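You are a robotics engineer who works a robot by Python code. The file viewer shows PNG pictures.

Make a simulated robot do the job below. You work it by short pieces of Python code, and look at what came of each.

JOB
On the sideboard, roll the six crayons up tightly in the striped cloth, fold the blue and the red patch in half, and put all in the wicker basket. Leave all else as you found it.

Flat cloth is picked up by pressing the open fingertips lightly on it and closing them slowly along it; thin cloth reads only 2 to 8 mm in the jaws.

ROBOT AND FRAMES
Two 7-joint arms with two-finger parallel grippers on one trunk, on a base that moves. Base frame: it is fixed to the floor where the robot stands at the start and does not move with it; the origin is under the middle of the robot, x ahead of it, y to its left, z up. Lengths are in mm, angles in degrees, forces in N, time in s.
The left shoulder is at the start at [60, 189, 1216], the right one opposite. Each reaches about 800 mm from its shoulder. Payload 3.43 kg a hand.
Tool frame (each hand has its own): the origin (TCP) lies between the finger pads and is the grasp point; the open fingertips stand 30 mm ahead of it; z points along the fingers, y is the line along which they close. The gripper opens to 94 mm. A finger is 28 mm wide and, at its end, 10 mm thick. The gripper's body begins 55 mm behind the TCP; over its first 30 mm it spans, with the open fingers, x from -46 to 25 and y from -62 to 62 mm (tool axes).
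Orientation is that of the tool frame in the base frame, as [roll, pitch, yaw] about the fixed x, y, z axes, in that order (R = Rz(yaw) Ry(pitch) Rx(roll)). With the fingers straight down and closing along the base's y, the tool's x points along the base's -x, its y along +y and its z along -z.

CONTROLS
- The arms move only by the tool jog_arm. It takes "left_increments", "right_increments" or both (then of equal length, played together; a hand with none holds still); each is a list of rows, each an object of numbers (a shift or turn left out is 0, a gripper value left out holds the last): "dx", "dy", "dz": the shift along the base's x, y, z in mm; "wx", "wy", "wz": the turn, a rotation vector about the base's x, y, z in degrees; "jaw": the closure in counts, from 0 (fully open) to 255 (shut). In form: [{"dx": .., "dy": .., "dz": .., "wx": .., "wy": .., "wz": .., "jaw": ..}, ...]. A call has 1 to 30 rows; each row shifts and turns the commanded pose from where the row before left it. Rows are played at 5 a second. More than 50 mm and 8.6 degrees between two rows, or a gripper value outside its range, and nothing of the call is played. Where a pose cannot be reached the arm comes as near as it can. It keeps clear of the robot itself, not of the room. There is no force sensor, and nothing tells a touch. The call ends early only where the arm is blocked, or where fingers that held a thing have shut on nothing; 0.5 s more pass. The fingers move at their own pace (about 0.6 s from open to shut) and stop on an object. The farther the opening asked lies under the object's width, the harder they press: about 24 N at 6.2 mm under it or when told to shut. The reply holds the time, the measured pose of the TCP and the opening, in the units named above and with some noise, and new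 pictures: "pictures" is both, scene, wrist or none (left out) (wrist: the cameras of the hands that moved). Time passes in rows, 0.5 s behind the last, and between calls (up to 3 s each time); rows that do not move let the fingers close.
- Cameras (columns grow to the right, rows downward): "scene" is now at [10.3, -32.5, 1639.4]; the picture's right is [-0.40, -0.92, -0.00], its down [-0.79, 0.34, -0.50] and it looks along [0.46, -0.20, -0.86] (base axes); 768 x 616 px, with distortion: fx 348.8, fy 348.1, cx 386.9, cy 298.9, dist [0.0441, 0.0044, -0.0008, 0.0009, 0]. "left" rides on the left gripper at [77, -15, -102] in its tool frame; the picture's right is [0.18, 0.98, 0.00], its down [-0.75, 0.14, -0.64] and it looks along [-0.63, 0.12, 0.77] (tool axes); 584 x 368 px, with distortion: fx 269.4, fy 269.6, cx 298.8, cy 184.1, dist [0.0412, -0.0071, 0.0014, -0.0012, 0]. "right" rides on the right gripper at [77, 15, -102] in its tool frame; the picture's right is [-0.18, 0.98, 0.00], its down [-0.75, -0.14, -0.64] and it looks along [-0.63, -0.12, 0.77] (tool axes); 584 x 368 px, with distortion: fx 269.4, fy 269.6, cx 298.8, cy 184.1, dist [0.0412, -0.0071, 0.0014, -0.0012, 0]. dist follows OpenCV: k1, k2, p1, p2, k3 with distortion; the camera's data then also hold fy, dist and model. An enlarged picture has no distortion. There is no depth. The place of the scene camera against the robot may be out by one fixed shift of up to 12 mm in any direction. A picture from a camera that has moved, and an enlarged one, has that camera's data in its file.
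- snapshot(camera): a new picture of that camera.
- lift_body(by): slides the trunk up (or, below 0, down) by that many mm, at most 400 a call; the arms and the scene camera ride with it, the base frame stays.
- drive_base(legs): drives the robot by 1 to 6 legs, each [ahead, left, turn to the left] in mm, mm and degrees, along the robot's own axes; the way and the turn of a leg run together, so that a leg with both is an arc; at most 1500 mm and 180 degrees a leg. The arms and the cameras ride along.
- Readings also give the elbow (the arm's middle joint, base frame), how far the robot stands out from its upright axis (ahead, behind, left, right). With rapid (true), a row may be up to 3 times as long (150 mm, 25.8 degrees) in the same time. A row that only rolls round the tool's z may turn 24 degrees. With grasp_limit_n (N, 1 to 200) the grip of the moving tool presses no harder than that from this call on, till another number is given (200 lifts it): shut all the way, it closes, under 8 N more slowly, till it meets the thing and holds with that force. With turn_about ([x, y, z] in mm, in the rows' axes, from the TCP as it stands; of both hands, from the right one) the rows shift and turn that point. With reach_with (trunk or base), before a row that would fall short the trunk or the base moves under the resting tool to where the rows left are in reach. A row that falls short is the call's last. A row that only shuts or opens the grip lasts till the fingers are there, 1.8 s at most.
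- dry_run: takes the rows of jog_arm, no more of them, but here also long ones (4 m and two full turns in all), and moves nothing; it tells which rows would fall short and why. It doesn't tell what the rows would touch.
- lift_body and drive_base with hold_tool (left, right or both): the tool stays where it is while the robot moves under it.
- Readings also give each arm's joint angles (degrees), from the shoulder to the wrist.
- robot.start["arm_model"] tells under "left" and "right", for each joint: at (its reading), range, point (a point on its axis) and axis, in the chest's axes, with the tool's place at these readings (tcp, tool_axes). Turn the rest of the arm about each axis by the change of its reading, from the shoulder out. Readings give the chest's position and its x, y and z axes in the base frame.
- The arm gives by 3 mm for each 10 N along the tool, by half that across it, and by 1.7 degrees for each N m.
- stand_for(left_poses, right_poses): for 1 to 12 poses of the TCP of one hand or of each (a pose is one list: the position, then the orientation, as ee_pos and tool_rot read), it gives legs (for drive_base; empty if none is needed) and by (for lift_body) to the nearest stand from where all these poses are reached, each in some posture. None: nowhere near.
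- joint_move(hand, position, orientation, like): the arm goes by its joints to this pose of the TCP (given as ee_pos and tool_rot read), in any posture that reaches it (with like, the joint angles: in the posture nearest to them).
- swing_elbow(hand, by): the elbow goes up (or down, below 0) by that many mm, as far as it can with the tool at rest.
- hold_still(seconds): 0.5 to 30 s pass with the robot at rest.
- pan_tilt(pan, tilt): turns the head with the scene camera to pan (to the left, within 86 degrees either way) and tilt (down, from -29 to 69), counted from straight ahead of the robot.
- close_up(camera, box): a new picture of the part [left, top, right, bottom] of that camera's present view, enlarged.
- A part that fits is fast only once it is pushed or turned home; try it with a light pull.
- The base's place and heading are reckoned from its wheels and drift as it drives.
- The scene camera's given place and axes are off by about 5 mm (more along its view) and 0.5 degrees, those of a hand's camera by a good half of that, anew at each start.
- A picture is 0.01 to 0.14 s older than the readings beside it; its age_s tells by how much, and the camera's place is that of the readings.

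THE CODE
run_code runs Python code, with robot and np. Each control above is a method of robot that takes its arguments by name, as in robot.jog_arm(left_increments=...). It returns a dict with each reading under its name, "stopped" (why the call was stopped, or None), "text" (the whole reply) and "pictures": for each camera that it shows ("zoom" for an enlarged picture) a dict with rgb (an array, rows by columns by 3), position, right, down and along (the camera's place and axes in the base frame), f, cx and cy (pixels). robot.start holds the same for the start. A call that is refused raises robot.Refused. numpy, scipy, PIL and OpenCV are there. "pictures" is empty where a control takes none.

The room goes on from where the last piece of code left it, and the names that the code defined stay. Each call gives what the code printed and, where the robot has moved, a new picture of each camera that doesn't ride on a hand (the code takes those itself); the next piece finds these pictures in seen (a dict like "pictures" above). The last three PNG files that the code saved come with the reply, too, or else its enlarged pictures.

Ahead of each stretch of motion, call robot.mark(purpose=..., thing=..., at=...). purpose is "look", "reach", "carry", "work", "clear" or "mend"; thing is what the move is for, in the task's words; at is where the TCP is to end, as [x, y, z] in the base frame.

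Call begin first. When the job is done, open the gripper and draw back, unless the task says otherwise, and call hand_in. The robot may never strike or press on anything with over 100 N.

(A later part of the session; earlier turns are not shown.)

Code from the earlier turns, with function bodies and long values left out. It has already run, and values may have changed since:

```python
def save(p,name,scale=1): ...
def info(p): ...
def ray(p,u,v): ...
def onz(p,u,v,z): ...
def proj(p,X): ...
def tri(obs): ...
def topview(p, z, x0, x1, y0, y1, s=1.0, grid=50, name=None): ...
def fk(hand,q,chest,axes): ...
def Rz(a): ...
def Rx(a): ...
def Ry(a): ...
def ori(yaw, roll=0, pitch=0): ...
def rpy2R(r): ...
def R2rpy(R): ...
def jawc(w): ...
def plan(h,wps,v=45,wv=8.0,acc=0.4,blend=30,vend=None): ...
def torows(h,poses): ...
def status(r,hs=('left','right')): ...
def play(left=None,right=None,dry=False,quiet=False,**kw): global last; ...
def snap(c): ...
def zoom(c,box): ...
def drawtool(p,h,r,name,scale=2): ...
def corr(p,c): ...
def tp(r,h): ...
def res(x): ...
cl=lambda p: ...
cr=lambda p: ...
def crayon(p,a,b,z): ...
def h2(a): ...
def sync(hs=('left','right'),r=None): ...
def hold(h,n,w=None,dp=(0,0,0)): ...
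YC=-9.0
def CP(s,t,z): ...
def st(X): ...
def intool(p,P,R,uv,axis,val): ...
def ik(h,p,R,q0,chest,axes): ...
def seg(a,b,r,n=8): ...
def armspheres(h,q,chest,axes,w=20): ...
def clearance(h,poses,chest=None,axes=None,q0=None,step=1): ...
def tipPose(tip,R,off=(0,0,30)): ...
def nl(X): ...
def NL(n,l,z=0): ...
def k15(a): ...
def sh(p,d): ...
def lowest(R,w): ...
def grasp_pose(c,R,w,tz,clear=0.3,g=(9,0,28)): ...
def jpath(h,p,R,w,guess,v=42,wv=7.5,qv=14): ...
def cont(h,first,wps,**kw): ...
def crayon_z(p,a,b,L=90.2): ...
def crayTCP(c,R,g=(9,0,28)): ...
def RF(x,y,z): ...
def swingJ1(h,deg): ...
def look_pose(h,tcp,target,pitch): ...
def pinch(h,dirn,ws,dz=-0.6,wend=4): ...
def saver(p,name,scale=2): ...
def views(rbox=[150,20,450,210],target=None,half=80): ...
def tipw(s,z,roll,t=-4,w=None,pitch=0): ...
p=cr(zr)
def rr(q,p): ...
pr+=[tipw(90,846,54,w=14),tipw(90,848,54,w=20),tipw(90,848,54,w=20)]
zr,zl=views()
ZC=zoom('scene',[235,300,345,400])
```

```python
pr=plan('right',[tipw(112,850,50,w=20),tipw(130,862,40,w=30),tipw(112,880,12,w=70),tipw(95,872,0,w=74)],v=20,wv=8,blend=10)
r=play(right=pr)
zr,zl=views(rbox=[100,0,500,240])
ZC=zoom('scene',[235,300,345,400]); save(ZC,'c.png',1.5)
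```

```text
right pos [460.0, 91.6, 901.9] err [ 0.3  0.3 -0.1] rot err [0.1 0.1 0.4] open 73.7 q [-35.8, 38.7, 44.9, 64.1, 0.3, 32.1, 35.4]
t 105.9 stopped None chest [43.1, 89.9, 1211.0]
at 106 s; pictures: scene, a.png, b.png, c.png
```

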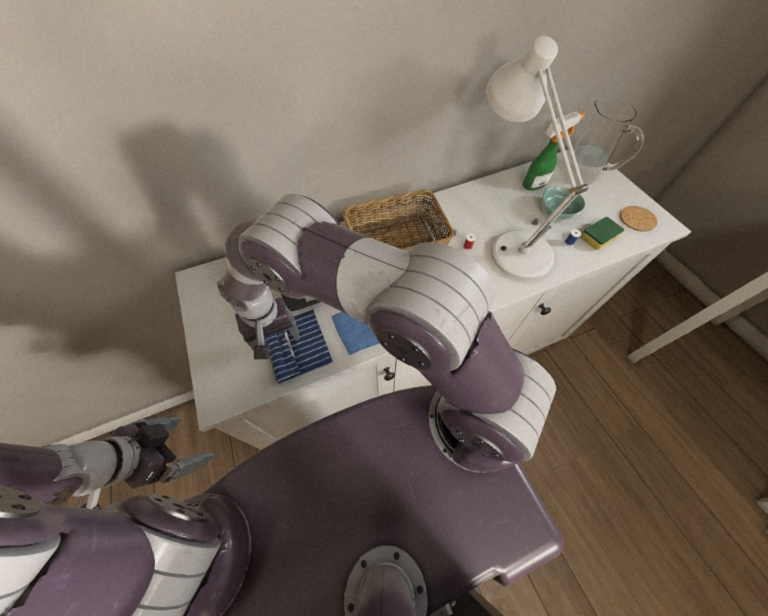

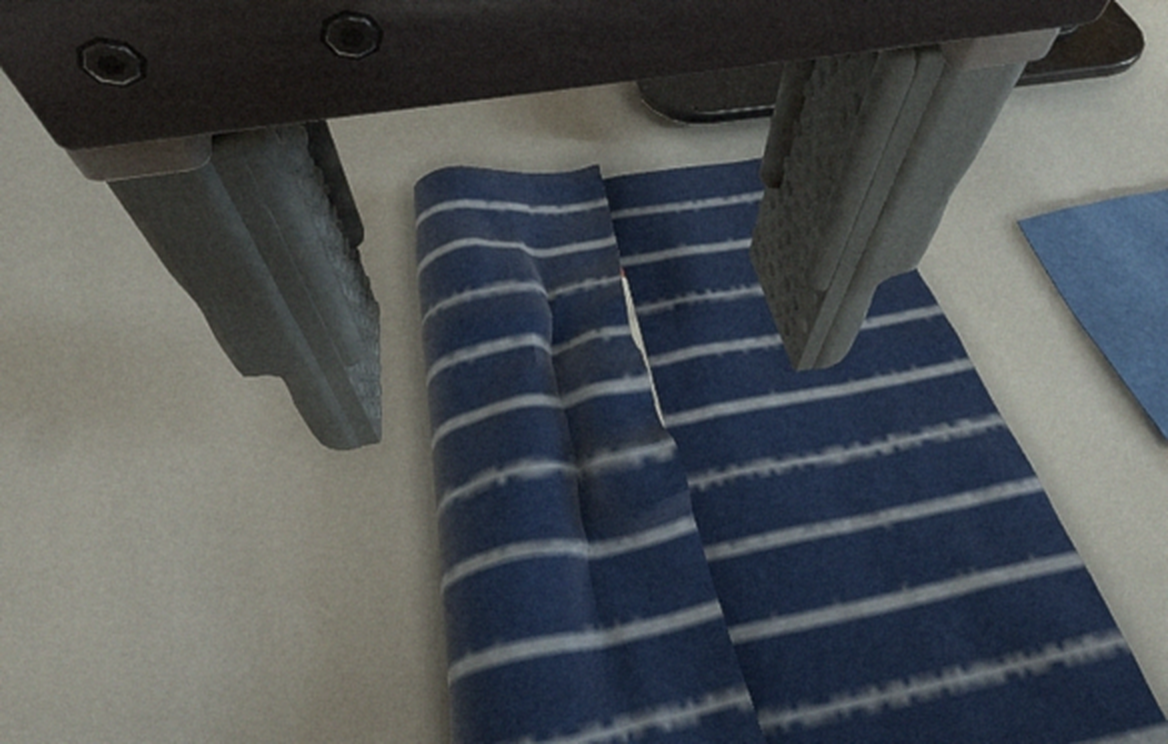

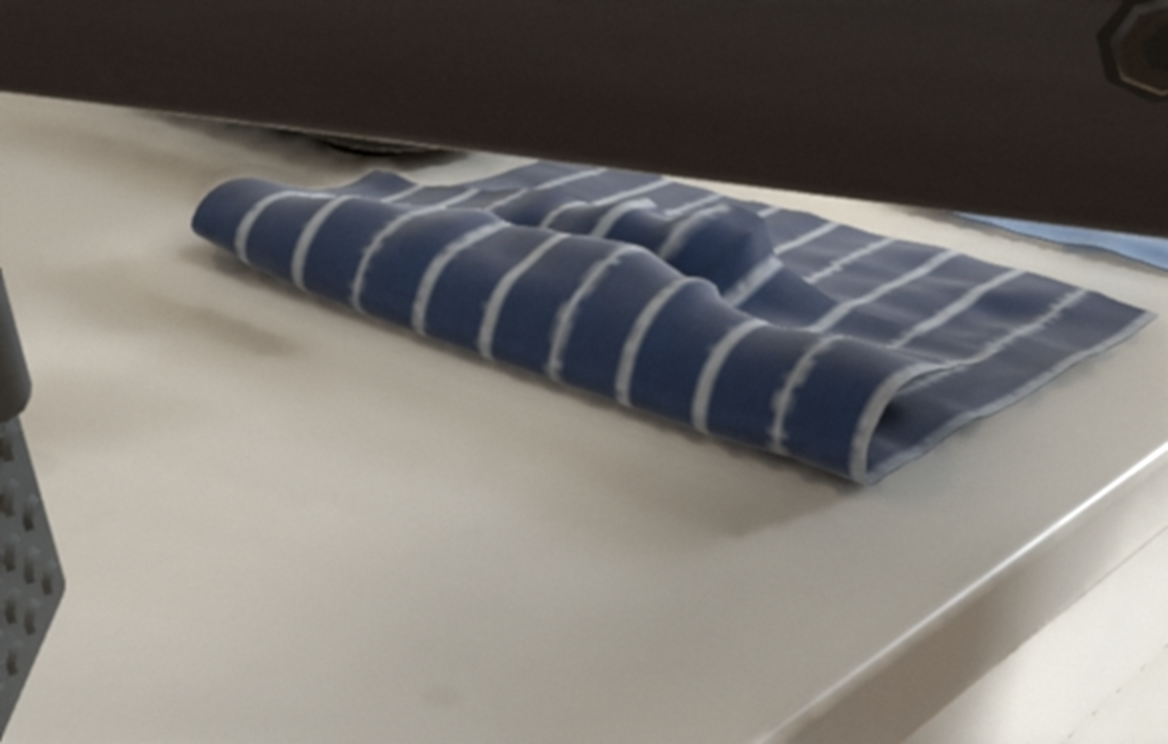

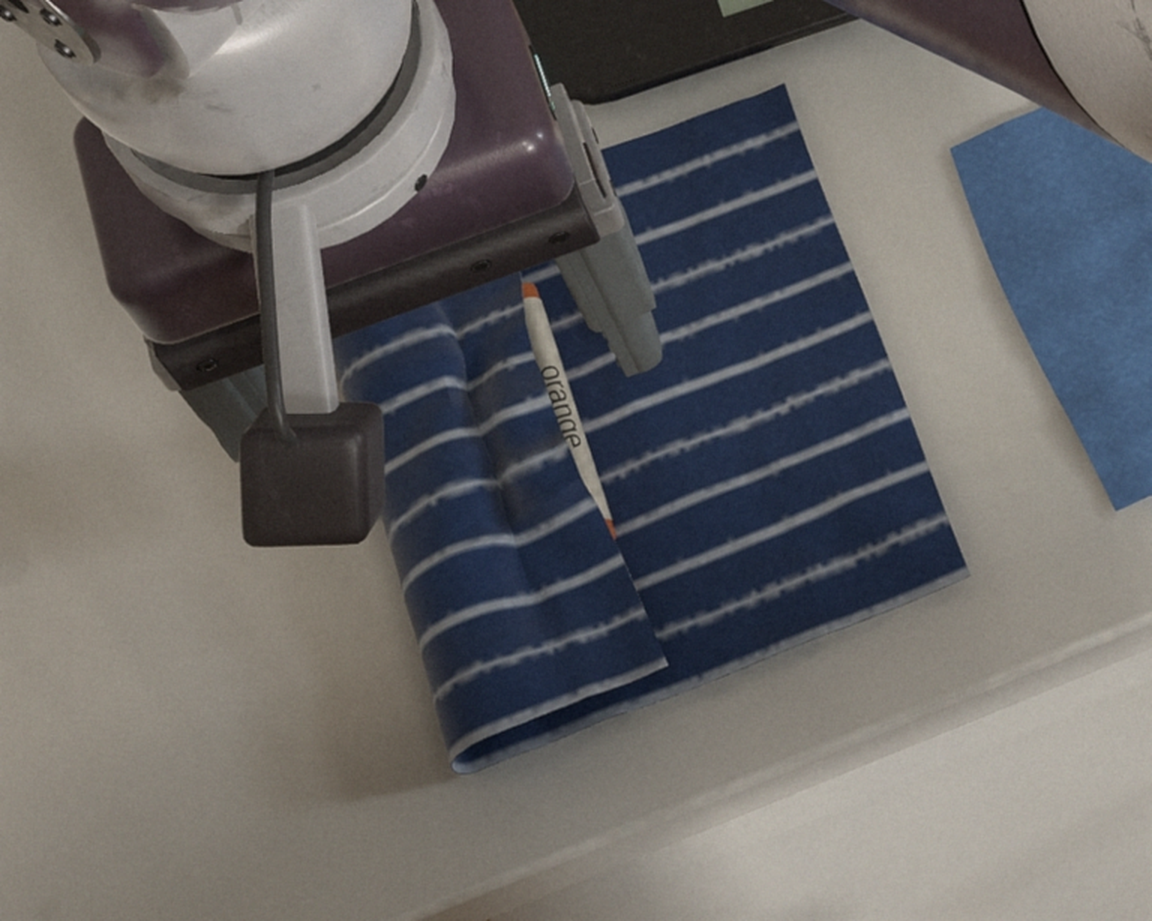

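```python
p=cr(zr)
for z in (825,832,840): print(z,[st(onz(p,*rr(q,zr),z)) for q in [(418,250),(432,440),(447,660),(575,470),(645,365),(672,440),(720,610)]])
sync(['right'])
robot.mark(purpose='work',thing='gather the six crayons under the cloth',at=CP(80,-4,855).tolist())
r=play(right=plan('right',[(CP(91,-4,875),ori(YC),66),(CP(91,-4,854.6),)],v=14,blend=5))
zr,zl=views()
```

```text
825 [array([ 59.6,  58.3, 825. ]), array([ 60.5,   2.2, 825. ]), array([ 61., -44., 825.]), array([ 92.3, -10.7, 825. ]), array([114. ,  12.5, 825. ]), array([115.9,  -7.6, 825. ]), array([116.8, -44.7, 825. ])]
832 [array([ 60.5,  52.9, 832. ]), array([ 61.4,  -1. , 832. ]), array([ 61.9, -45.4, 832. ]), array([ 92. , -13.4, 832. ]), array([112.8,   8.9, 832. ]), array([114.6, -10.4, 832. ]), array([115.5, -46.1, 832. ])]
840 [array([ 61.5,  46.8, 840. ]), array([ 62.4,  -4.6, 840. ]), array([ 62.8, -47. , 840. ]), array([ 91.5, -16.5, 840. ]), array([111.4,   4.8, 840. ]), array([113.2, -13.7, 840. ]), array([114. , -47.7, 840. ])]
right pos [459.6, 95.2, 854.7] err [-0.7 -0.   0.1] rot err [ 0.   0.2 -0.2] open 66.7 q [-36.3, 47.2, 44.5, 59.0, 0.2, 29.4, 36.4]
t 107.6 stopped None chest [43.1, 89.5, 1211.0]
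at 108 s; pictures: scene, a.png, b.png
```

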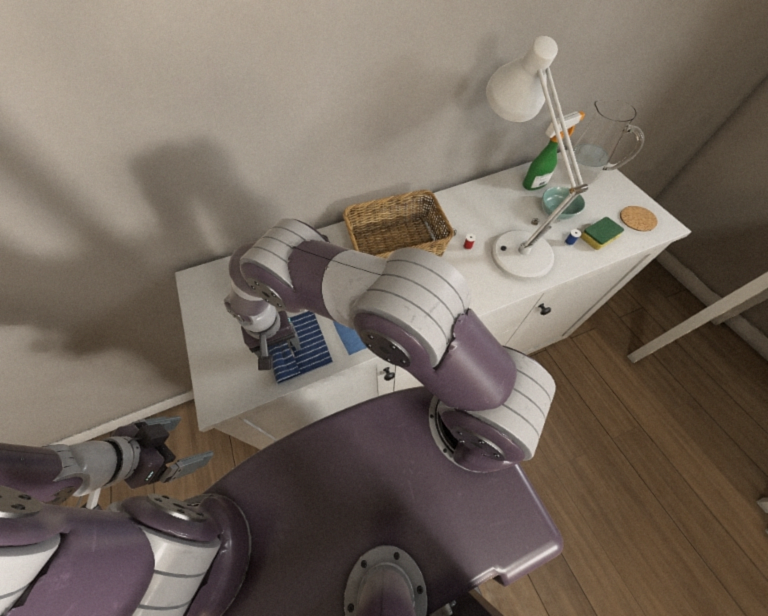

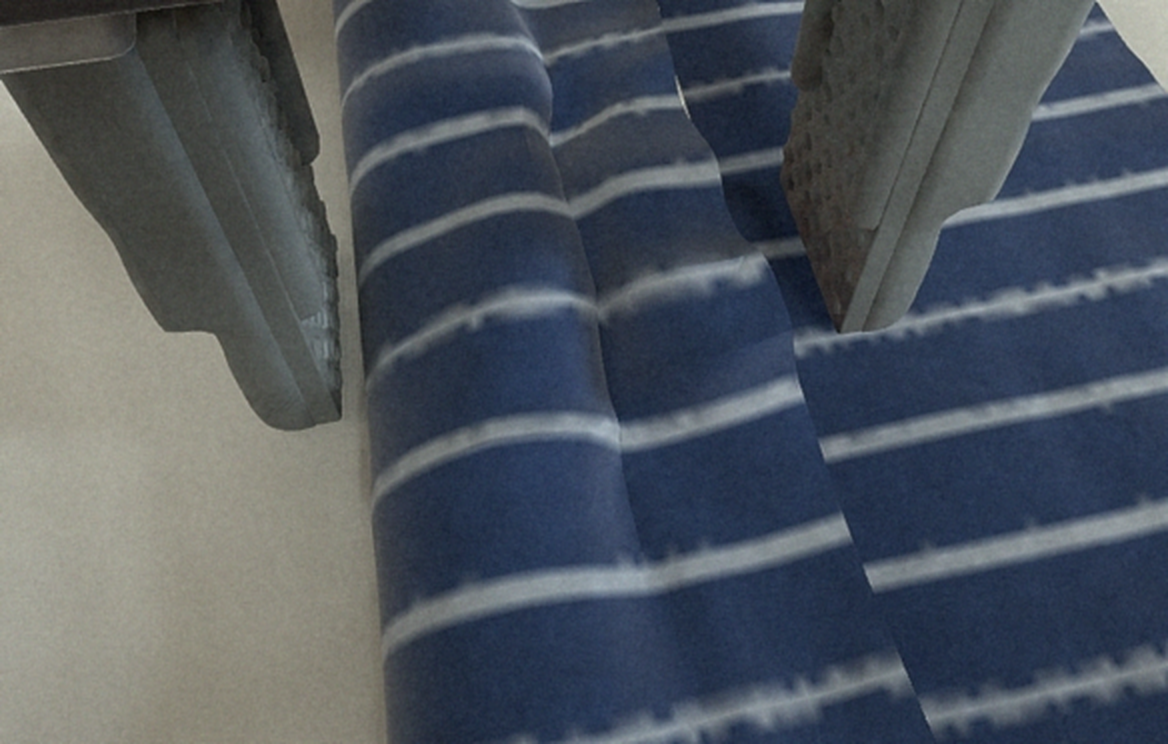

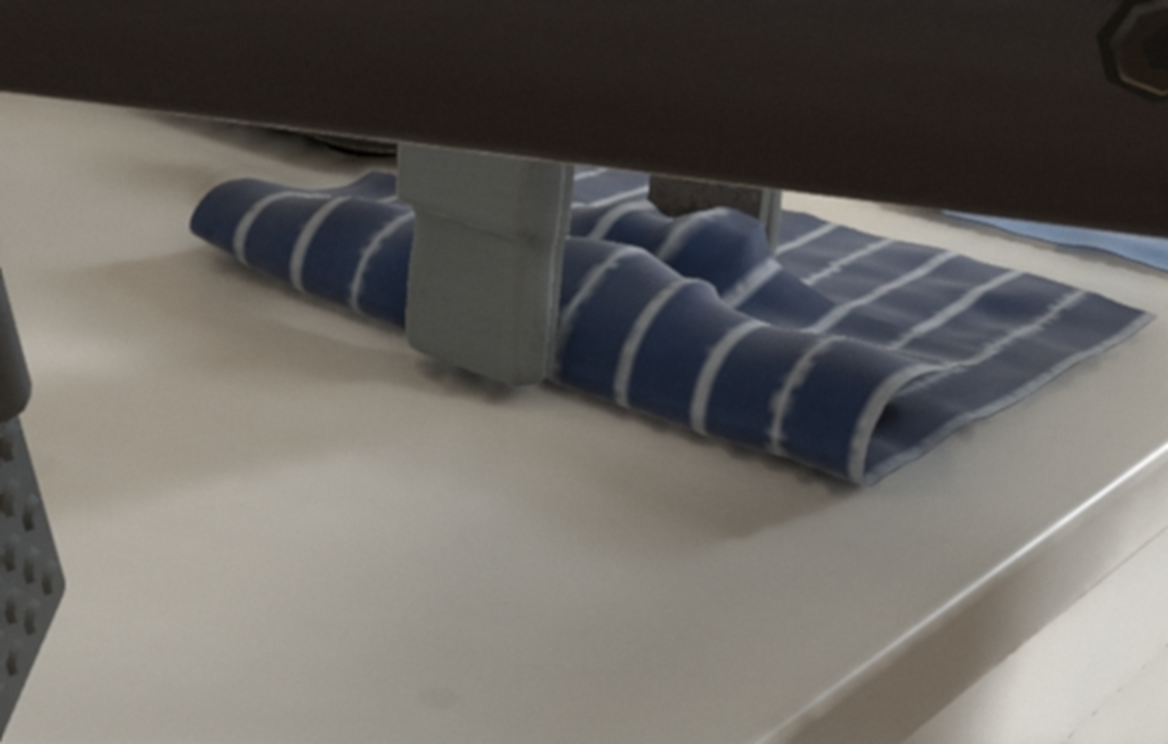

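```python
def sq(rear,w,z=854.6): return (CP(rear+w/2,-4,z),ori(YC),w)
pr=[sq(59.5,62),sq(61,57),sq(61.5,53.5),sq(61.5,50),sq(61.5,46.5),sq(62.5,43),sq(62.5,43),sq(62.5,43)]
r=play(right=pr,grasp_limit_n=5)
zr,zl=views()
ZC=zoom('scene',[235,300,345,400]); save(ZC,'c.png',1.5)
```

```text
right pos [461.1, 101.8, 854.9] err [-0.3 -0.4  0.3] rot err [ 0.   0.3 -0.1] open 47.0 q [-36.9, 48.1, 43.7, 58.1, 0.4, 30.2, 36.9]
t 109.8 stopped None chest [43.1, 89.5, 1211.0]
at 112 s; pictures: scene, a.png, b.png, c.png
```

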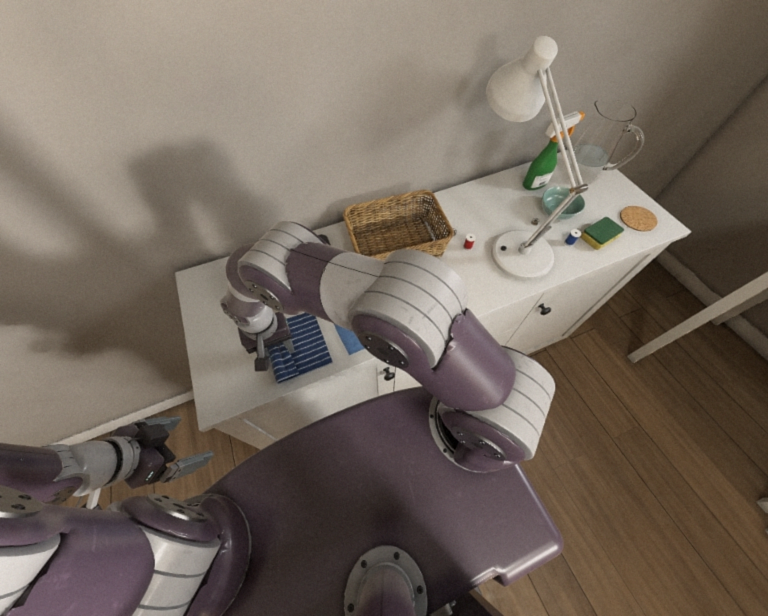

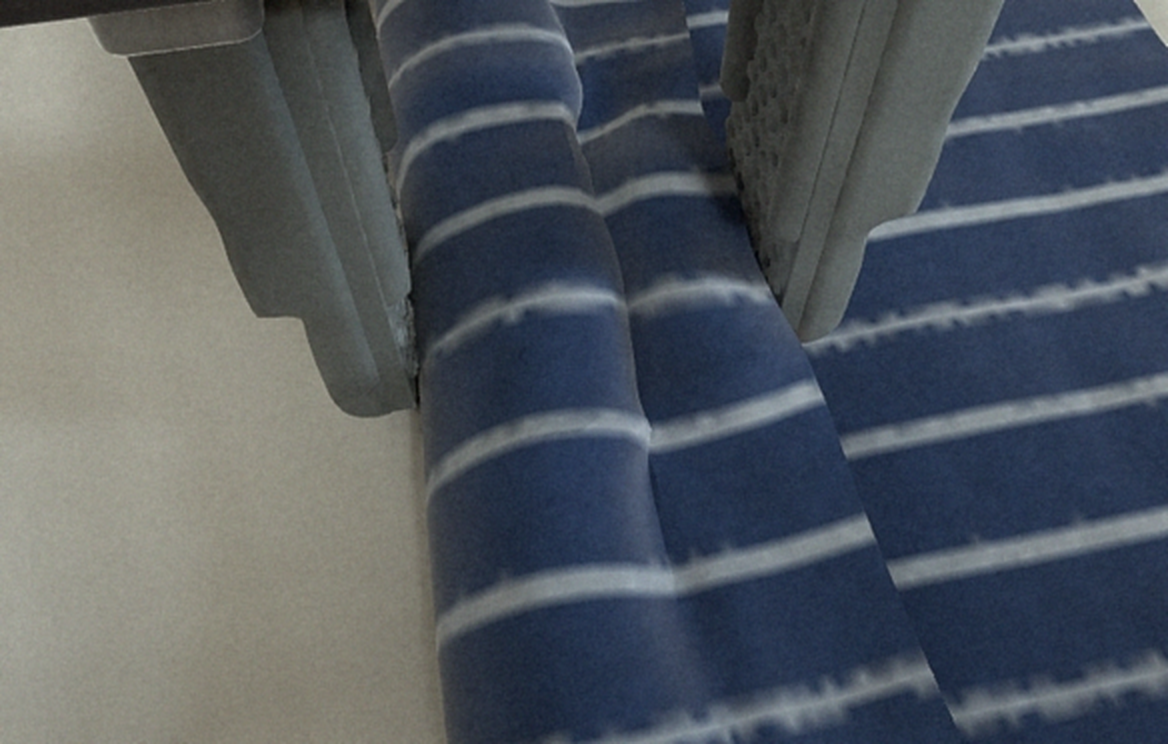

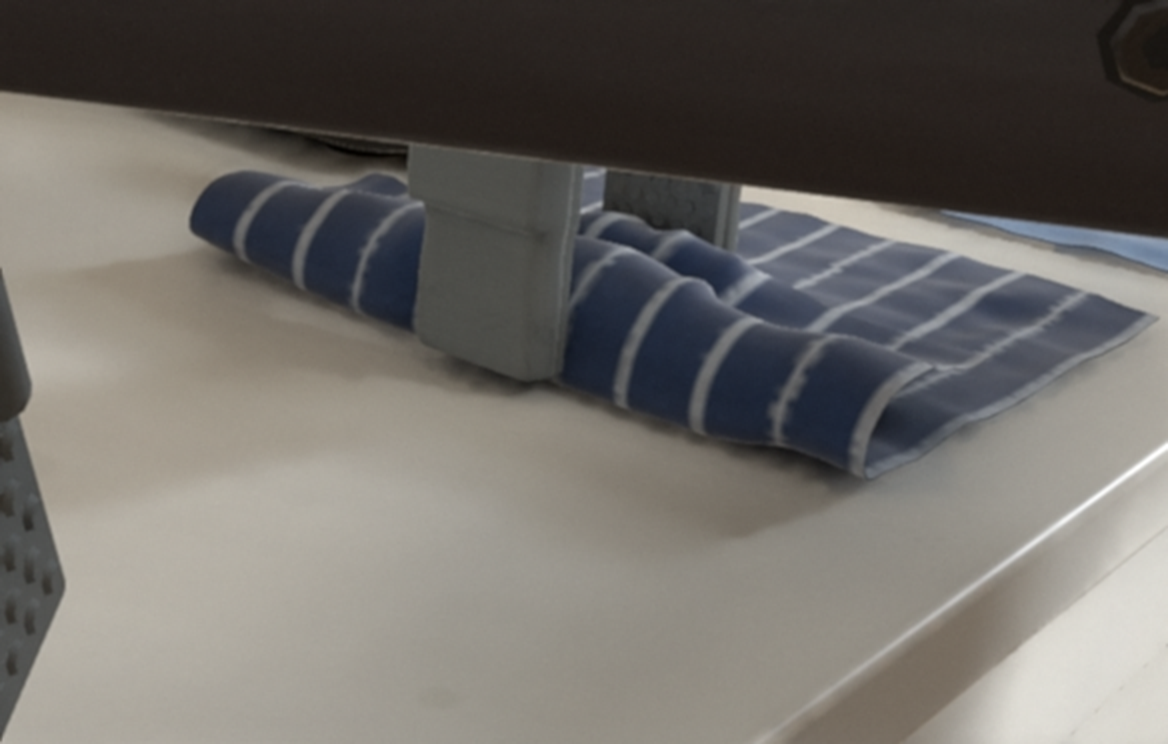

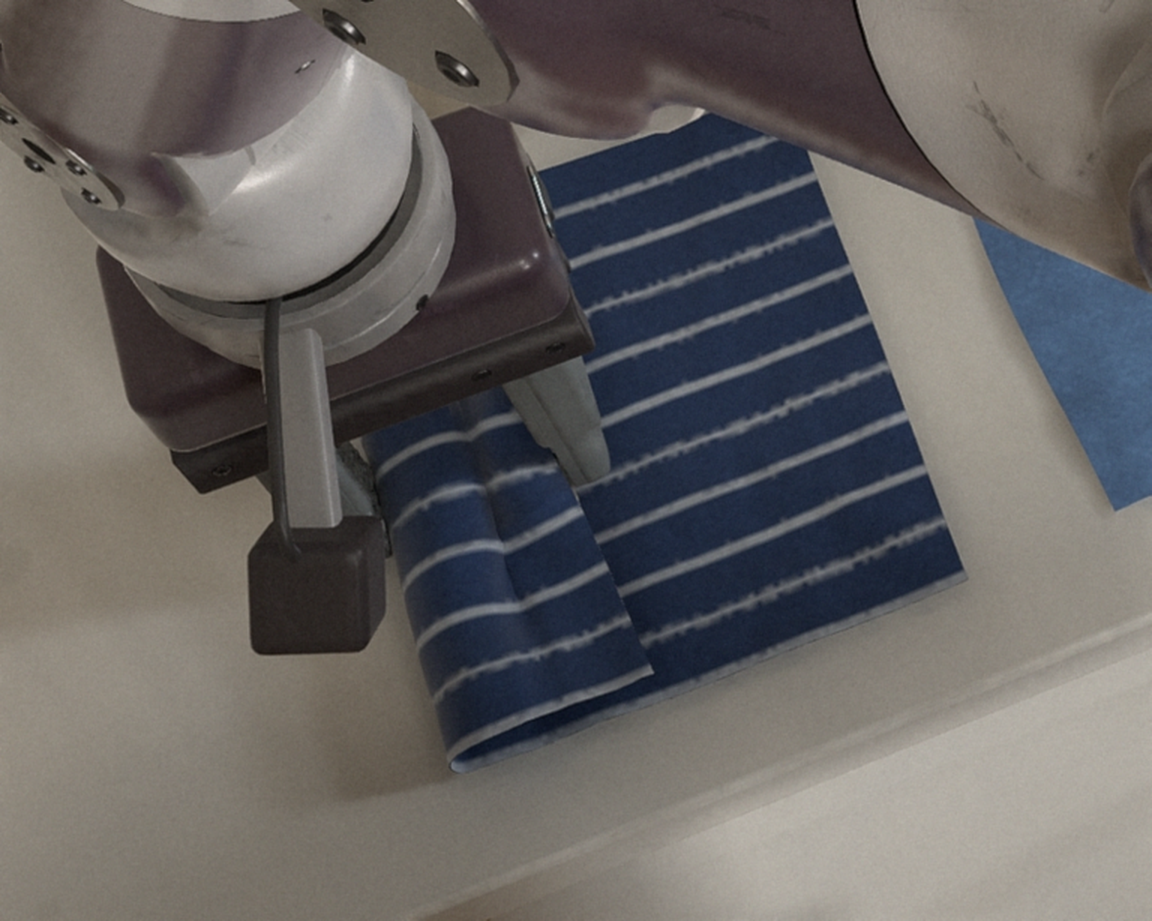

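```python
pr=[(CP(84,-4,856.2),ori(YC),38),(CP(83,-4,857.8),ori(YC),38),(CP(82,-4,858.6),ori(YC),38),(CP(82,-4,858.6),ori(YC),38)]
r=play(right=pr,grasp_limit_n=7)
zr,zl=views()
```

```text
right pos [461.9, 104.0, 858.9] err [ 0.2 -0.1  0.3] rot err [-0.3  0.1 -0.1] open 38.4 q [-37.3, 47.8, 43.4, 58.2, -0.3, 30.8, 37.8]
t 114.8 stopped None chest [42.9, 89.5, 1211.0]
at 115 s; pictures: scene, a.png, b.png
```

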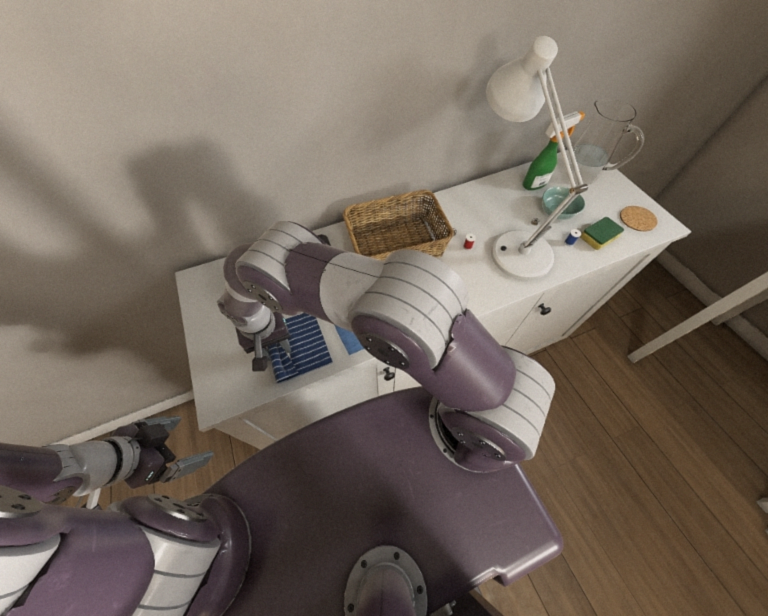

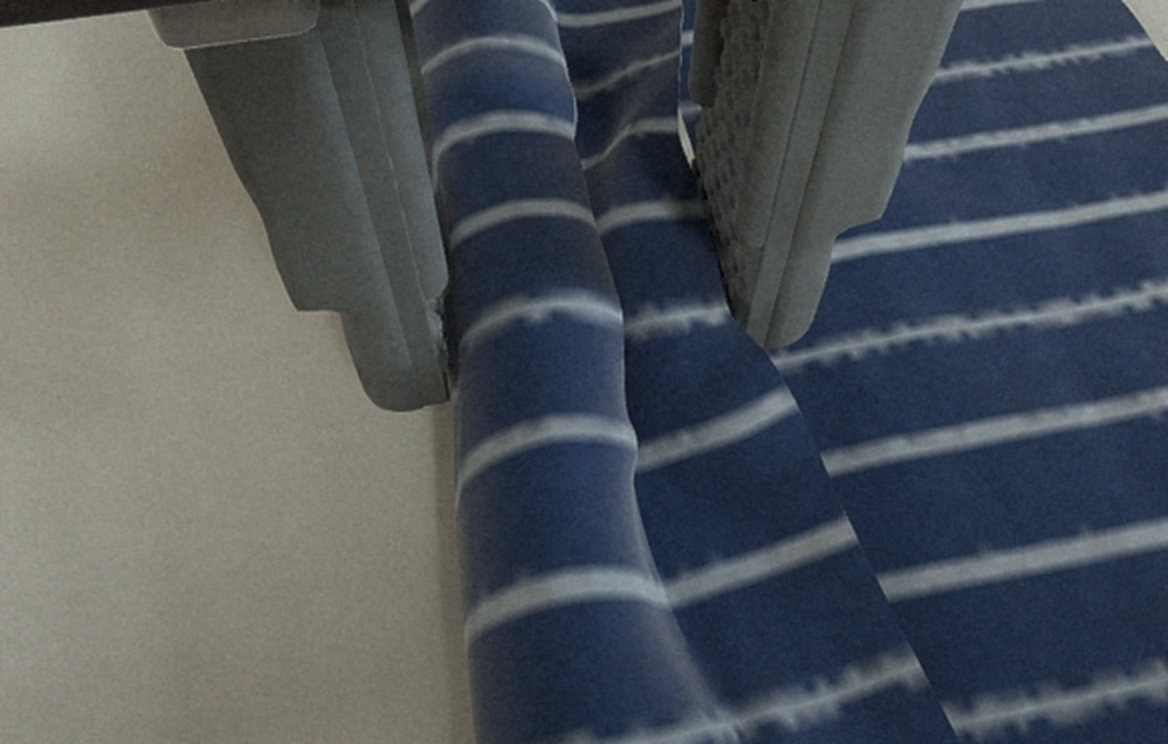

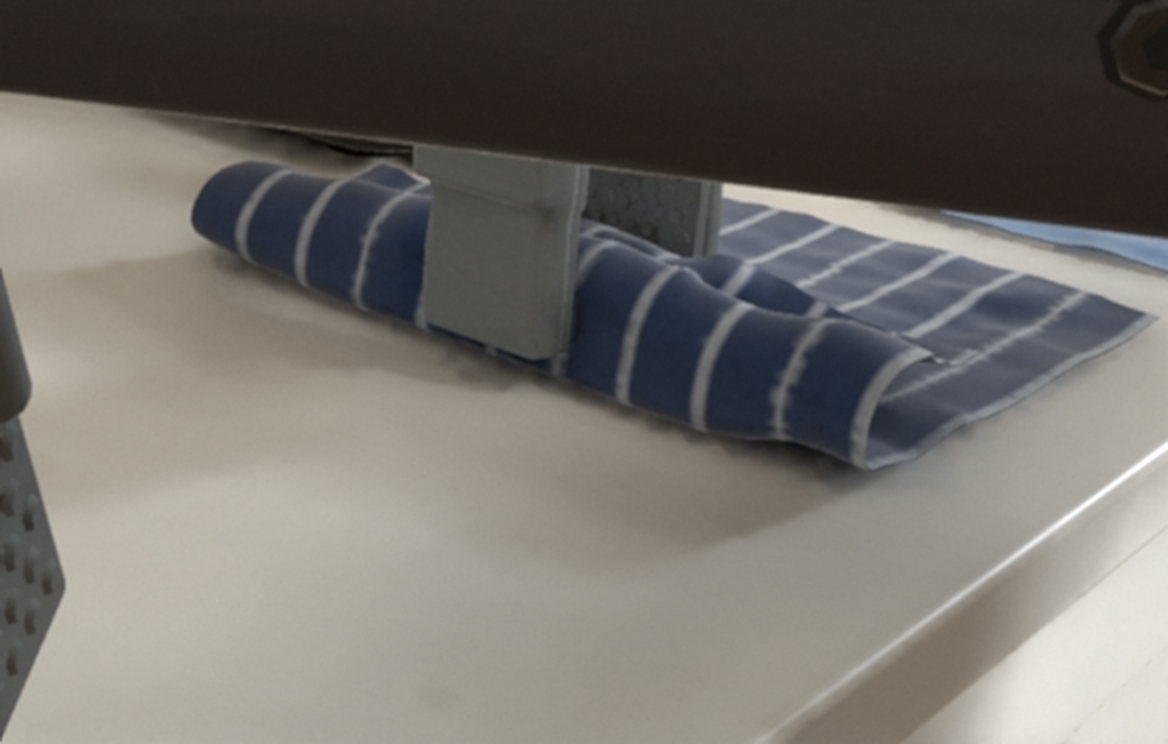

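```python
ZC=zoom('scene',[250,325,320,390]); save(ZC,'c.png',1.5)
p=cr(zr); print([st(onz(p,*rr(q,zr),828)) for q in [(684,120),(692,160),(795,400),(850,520),(960,730)]])
z2=zoom('right',[220,130,330,230]); saver(z2,'a.png')
```

```text
[array([105.,  24., 828.]), array([104.3,  15.8, 828. ]), array([108.1, -25.6, 828. ]), array([110. , -42.1, 828. ]), array([114.2, -66.1, 828. ])]
at 115 s; pictures: c.png, a.png
```

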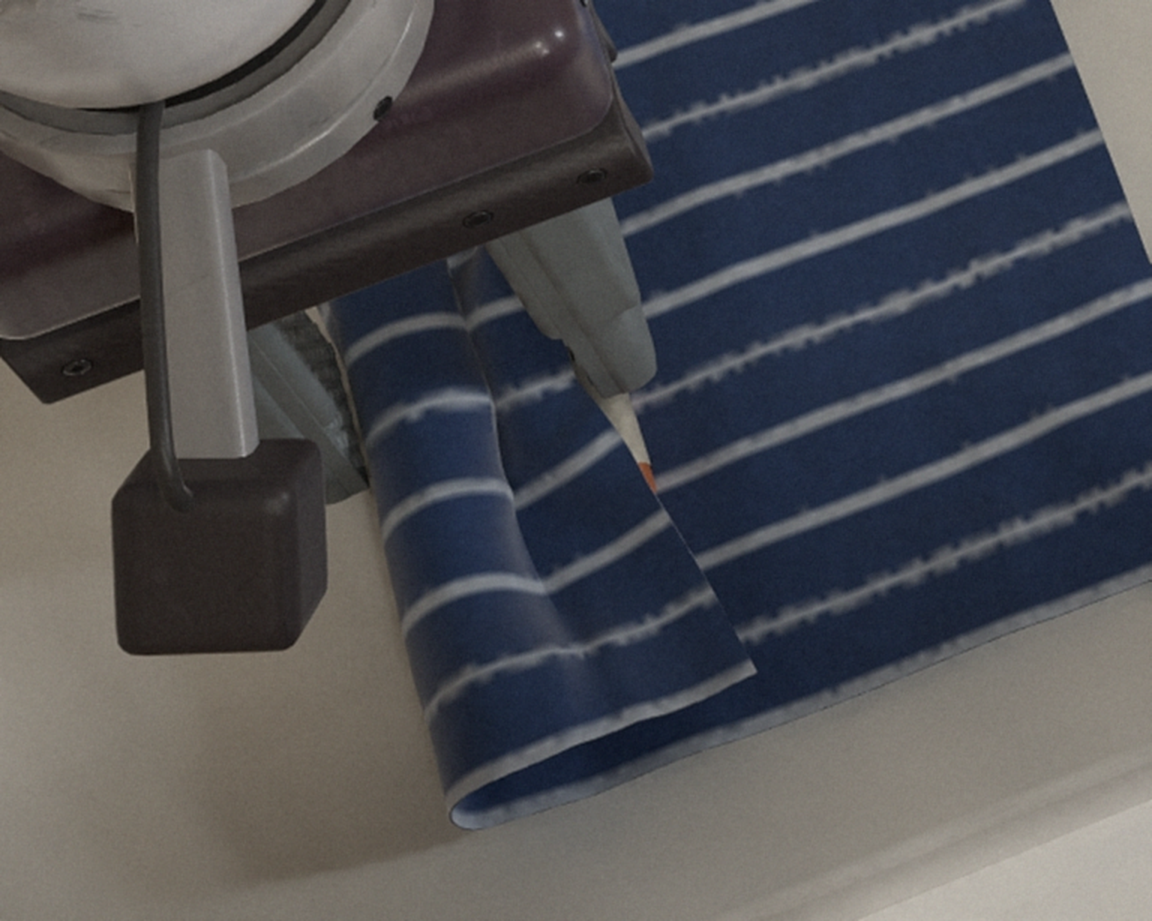

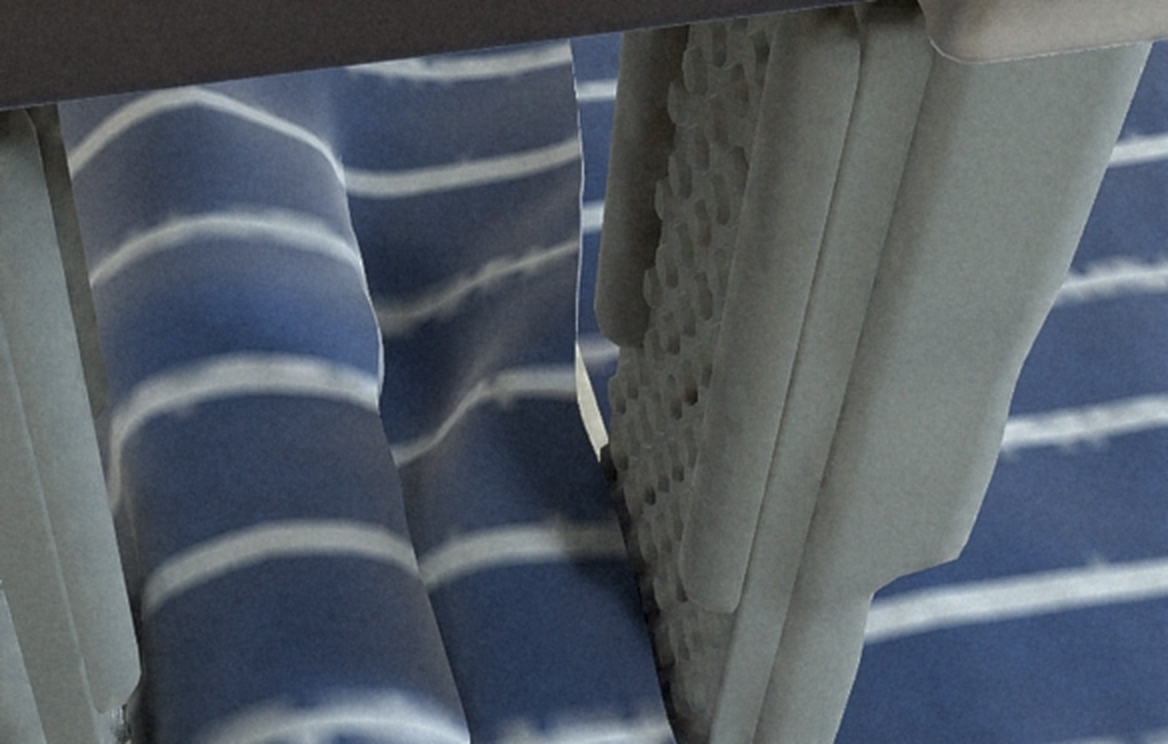

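```python
def jaws(rear,w,roll=0,zf=824.3,cw=None,t=-4):
    """rear pad edge at s=rear, front pad edge kept at height zf"""
    a=np.radians(roll); s=rear+w/2*np.cos(a); z=zf+w/2*np.sin(a)+max(0,7*np.sin(a))
    if roll<0: z=max(z,821.8+(w/2+7)*np.sin(-a))
    p,R,_=tipw(s,z,roll,t); return (p,R,w if cw is None else cw)
pr=[jaws(62.5,46,0,829.5),jaws(62.5,46,0,829),jaws(62.5,46,0,825.5),jaws(62.5,46,0),jaws(62.5,42,0,cw=40),jaws(62.5,41,0,cw=36)]
r=play(right=pr)
pr=[jaws(63,40,2.5,cw=32),jaws(63,39,5,cw=32),jaws(63.5,37,7.5,cw=32),jaws(63.5,37,7.5,cw=32)]
r=play(right=pr)
zr,zl=views()
ZC=zoom('scene',[250,325,320,390]); save(ZC,'c.png',1.5)
```

```text
right pos [461.7, 102.6, 854.7] err [ 0.1 -0.5  0.4] rot err [-0.1  0.2 -0.1] open 34.8 q [-37.1, 48.2, 43.6, 58.1, 0.1, 30.2, 37.3]
t 117.4 stopped None chest [43.1, 89.5, 1211.0]
right pos [461.2, 100.0, 857.2] err [ 0.1 -0.4 -0.2] rot err [-0.4  0.2 -0.1] open 31.9 q [-34.1, 44.3, 47.7, 60.2, 14.5, 24.5, 21.3]
t 118.6 stopped None chest [43.0, 89.4, 1211.0]
at 119 s; pictures: scene, a.png, b.png, c.png
```

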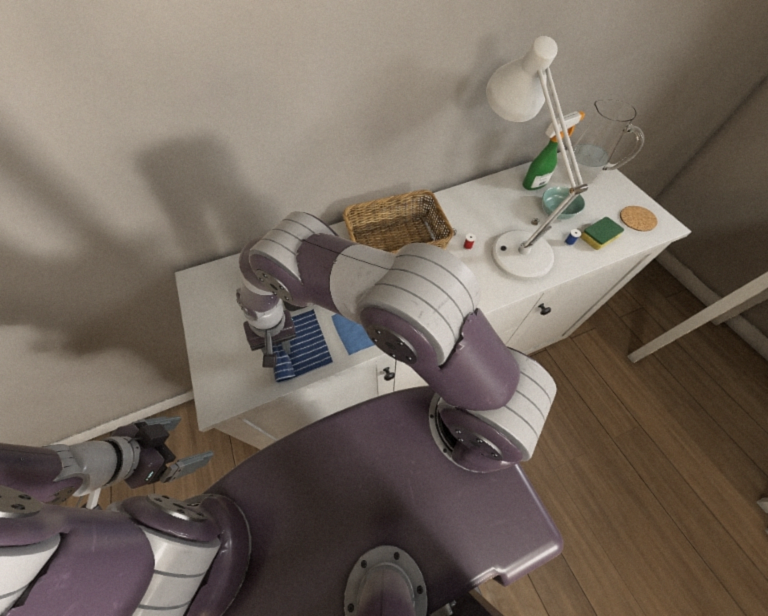

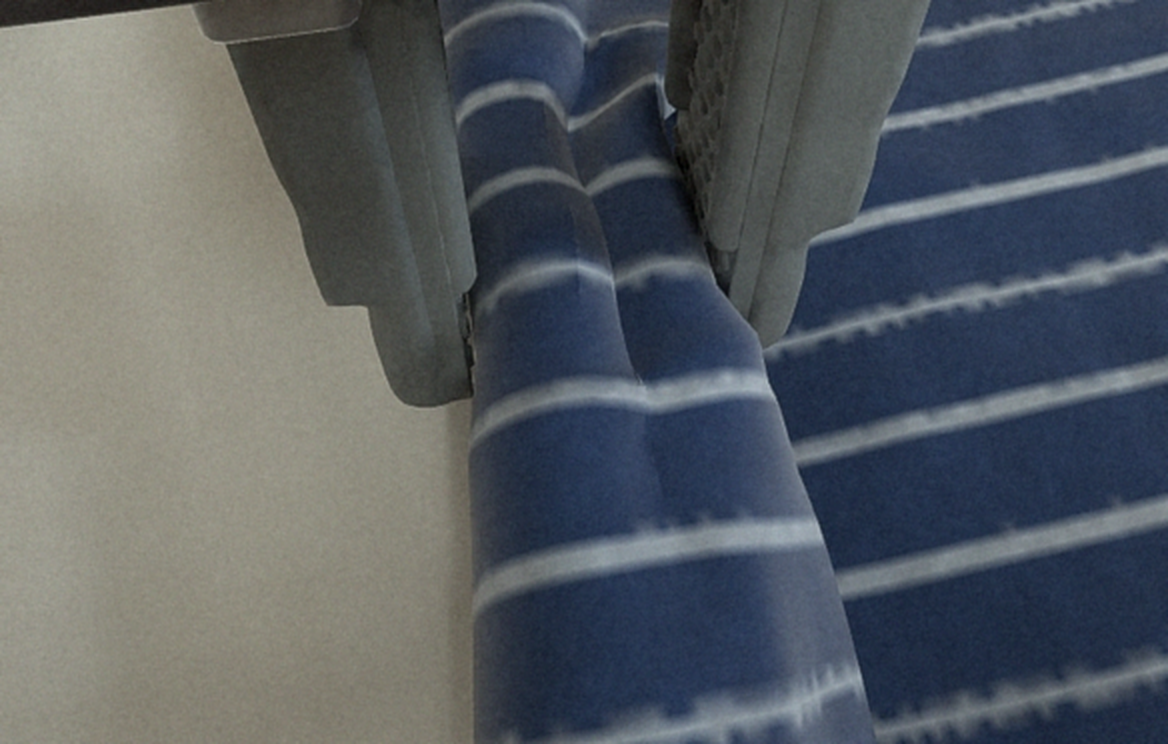

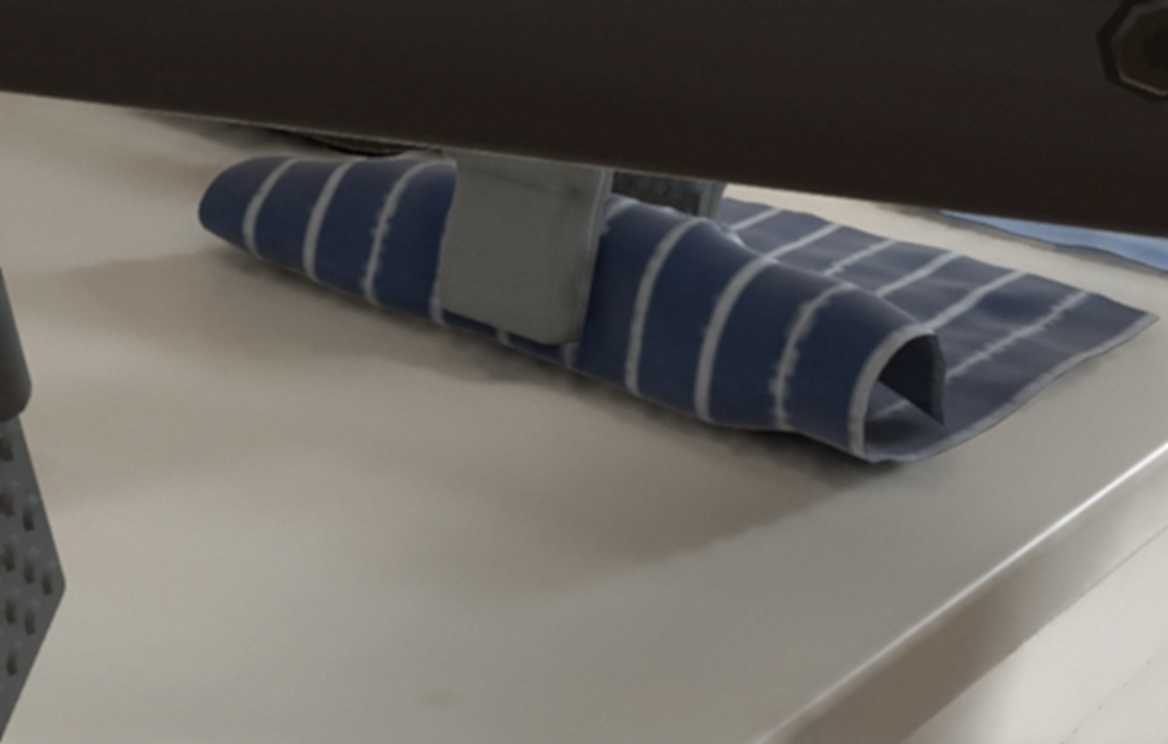

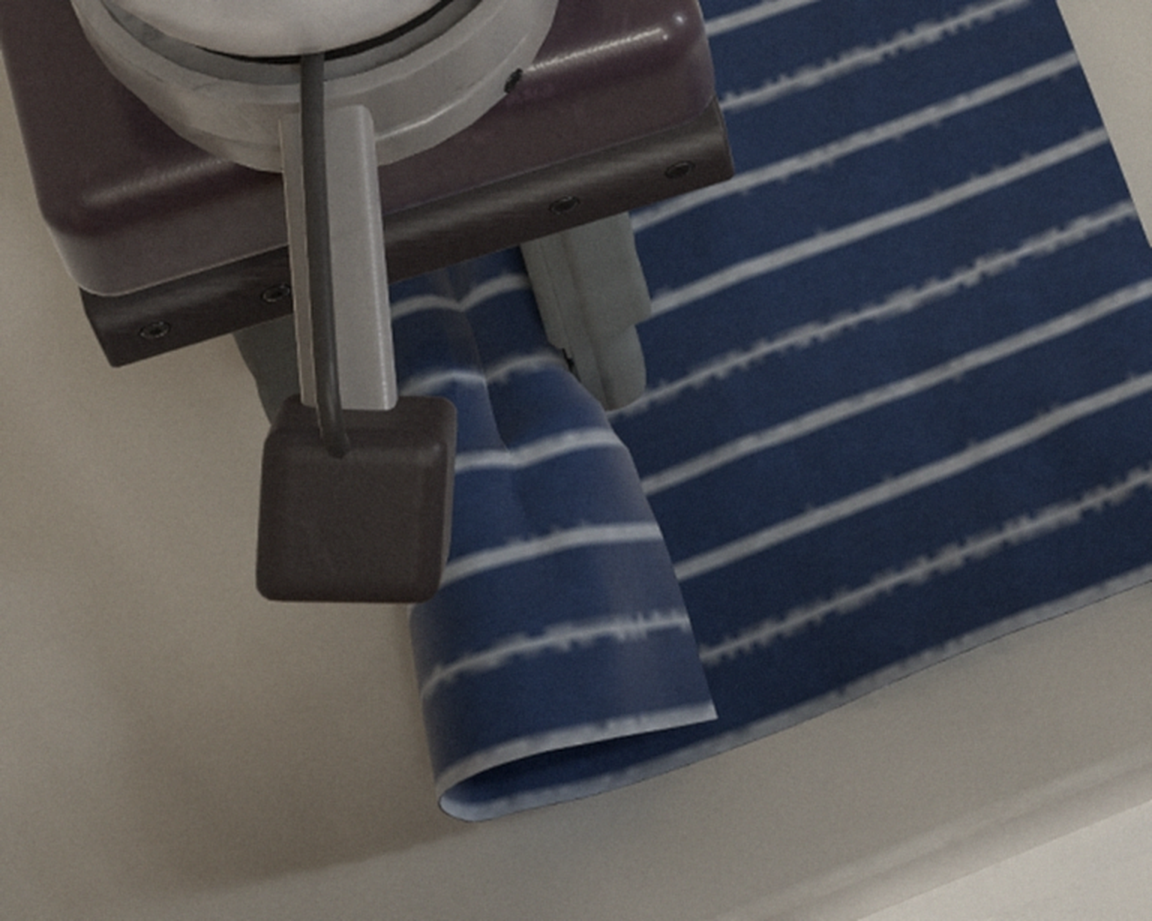

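```python
pr=[jaws(64.5,29,5,cw=28.5),jaws(64.5,26,3,cw=24),jaws(64.5,25,2,cw=24),jaws(64.5,25,2,cw=24)]
r=play(right=pr)
zr,zl=views()
ZC=zoom('scene',[250,325,320,390]); save(ZC,'c.png',1.5)
```

```text
right pos [462.6, 107.9, 855.7] err [ 0.3 -0.1  0.7] rot err [-0.1  0.1 -0.1] open 24.5 q [-36.9, 48.0, 43.5, 58.7, 3.4, 28.8, 34.3]
t 119.5 stopped None chest [43.1, 89.5, 1211.0]
at 120 s; pictures: scene, a.png, b.png, c.png
```

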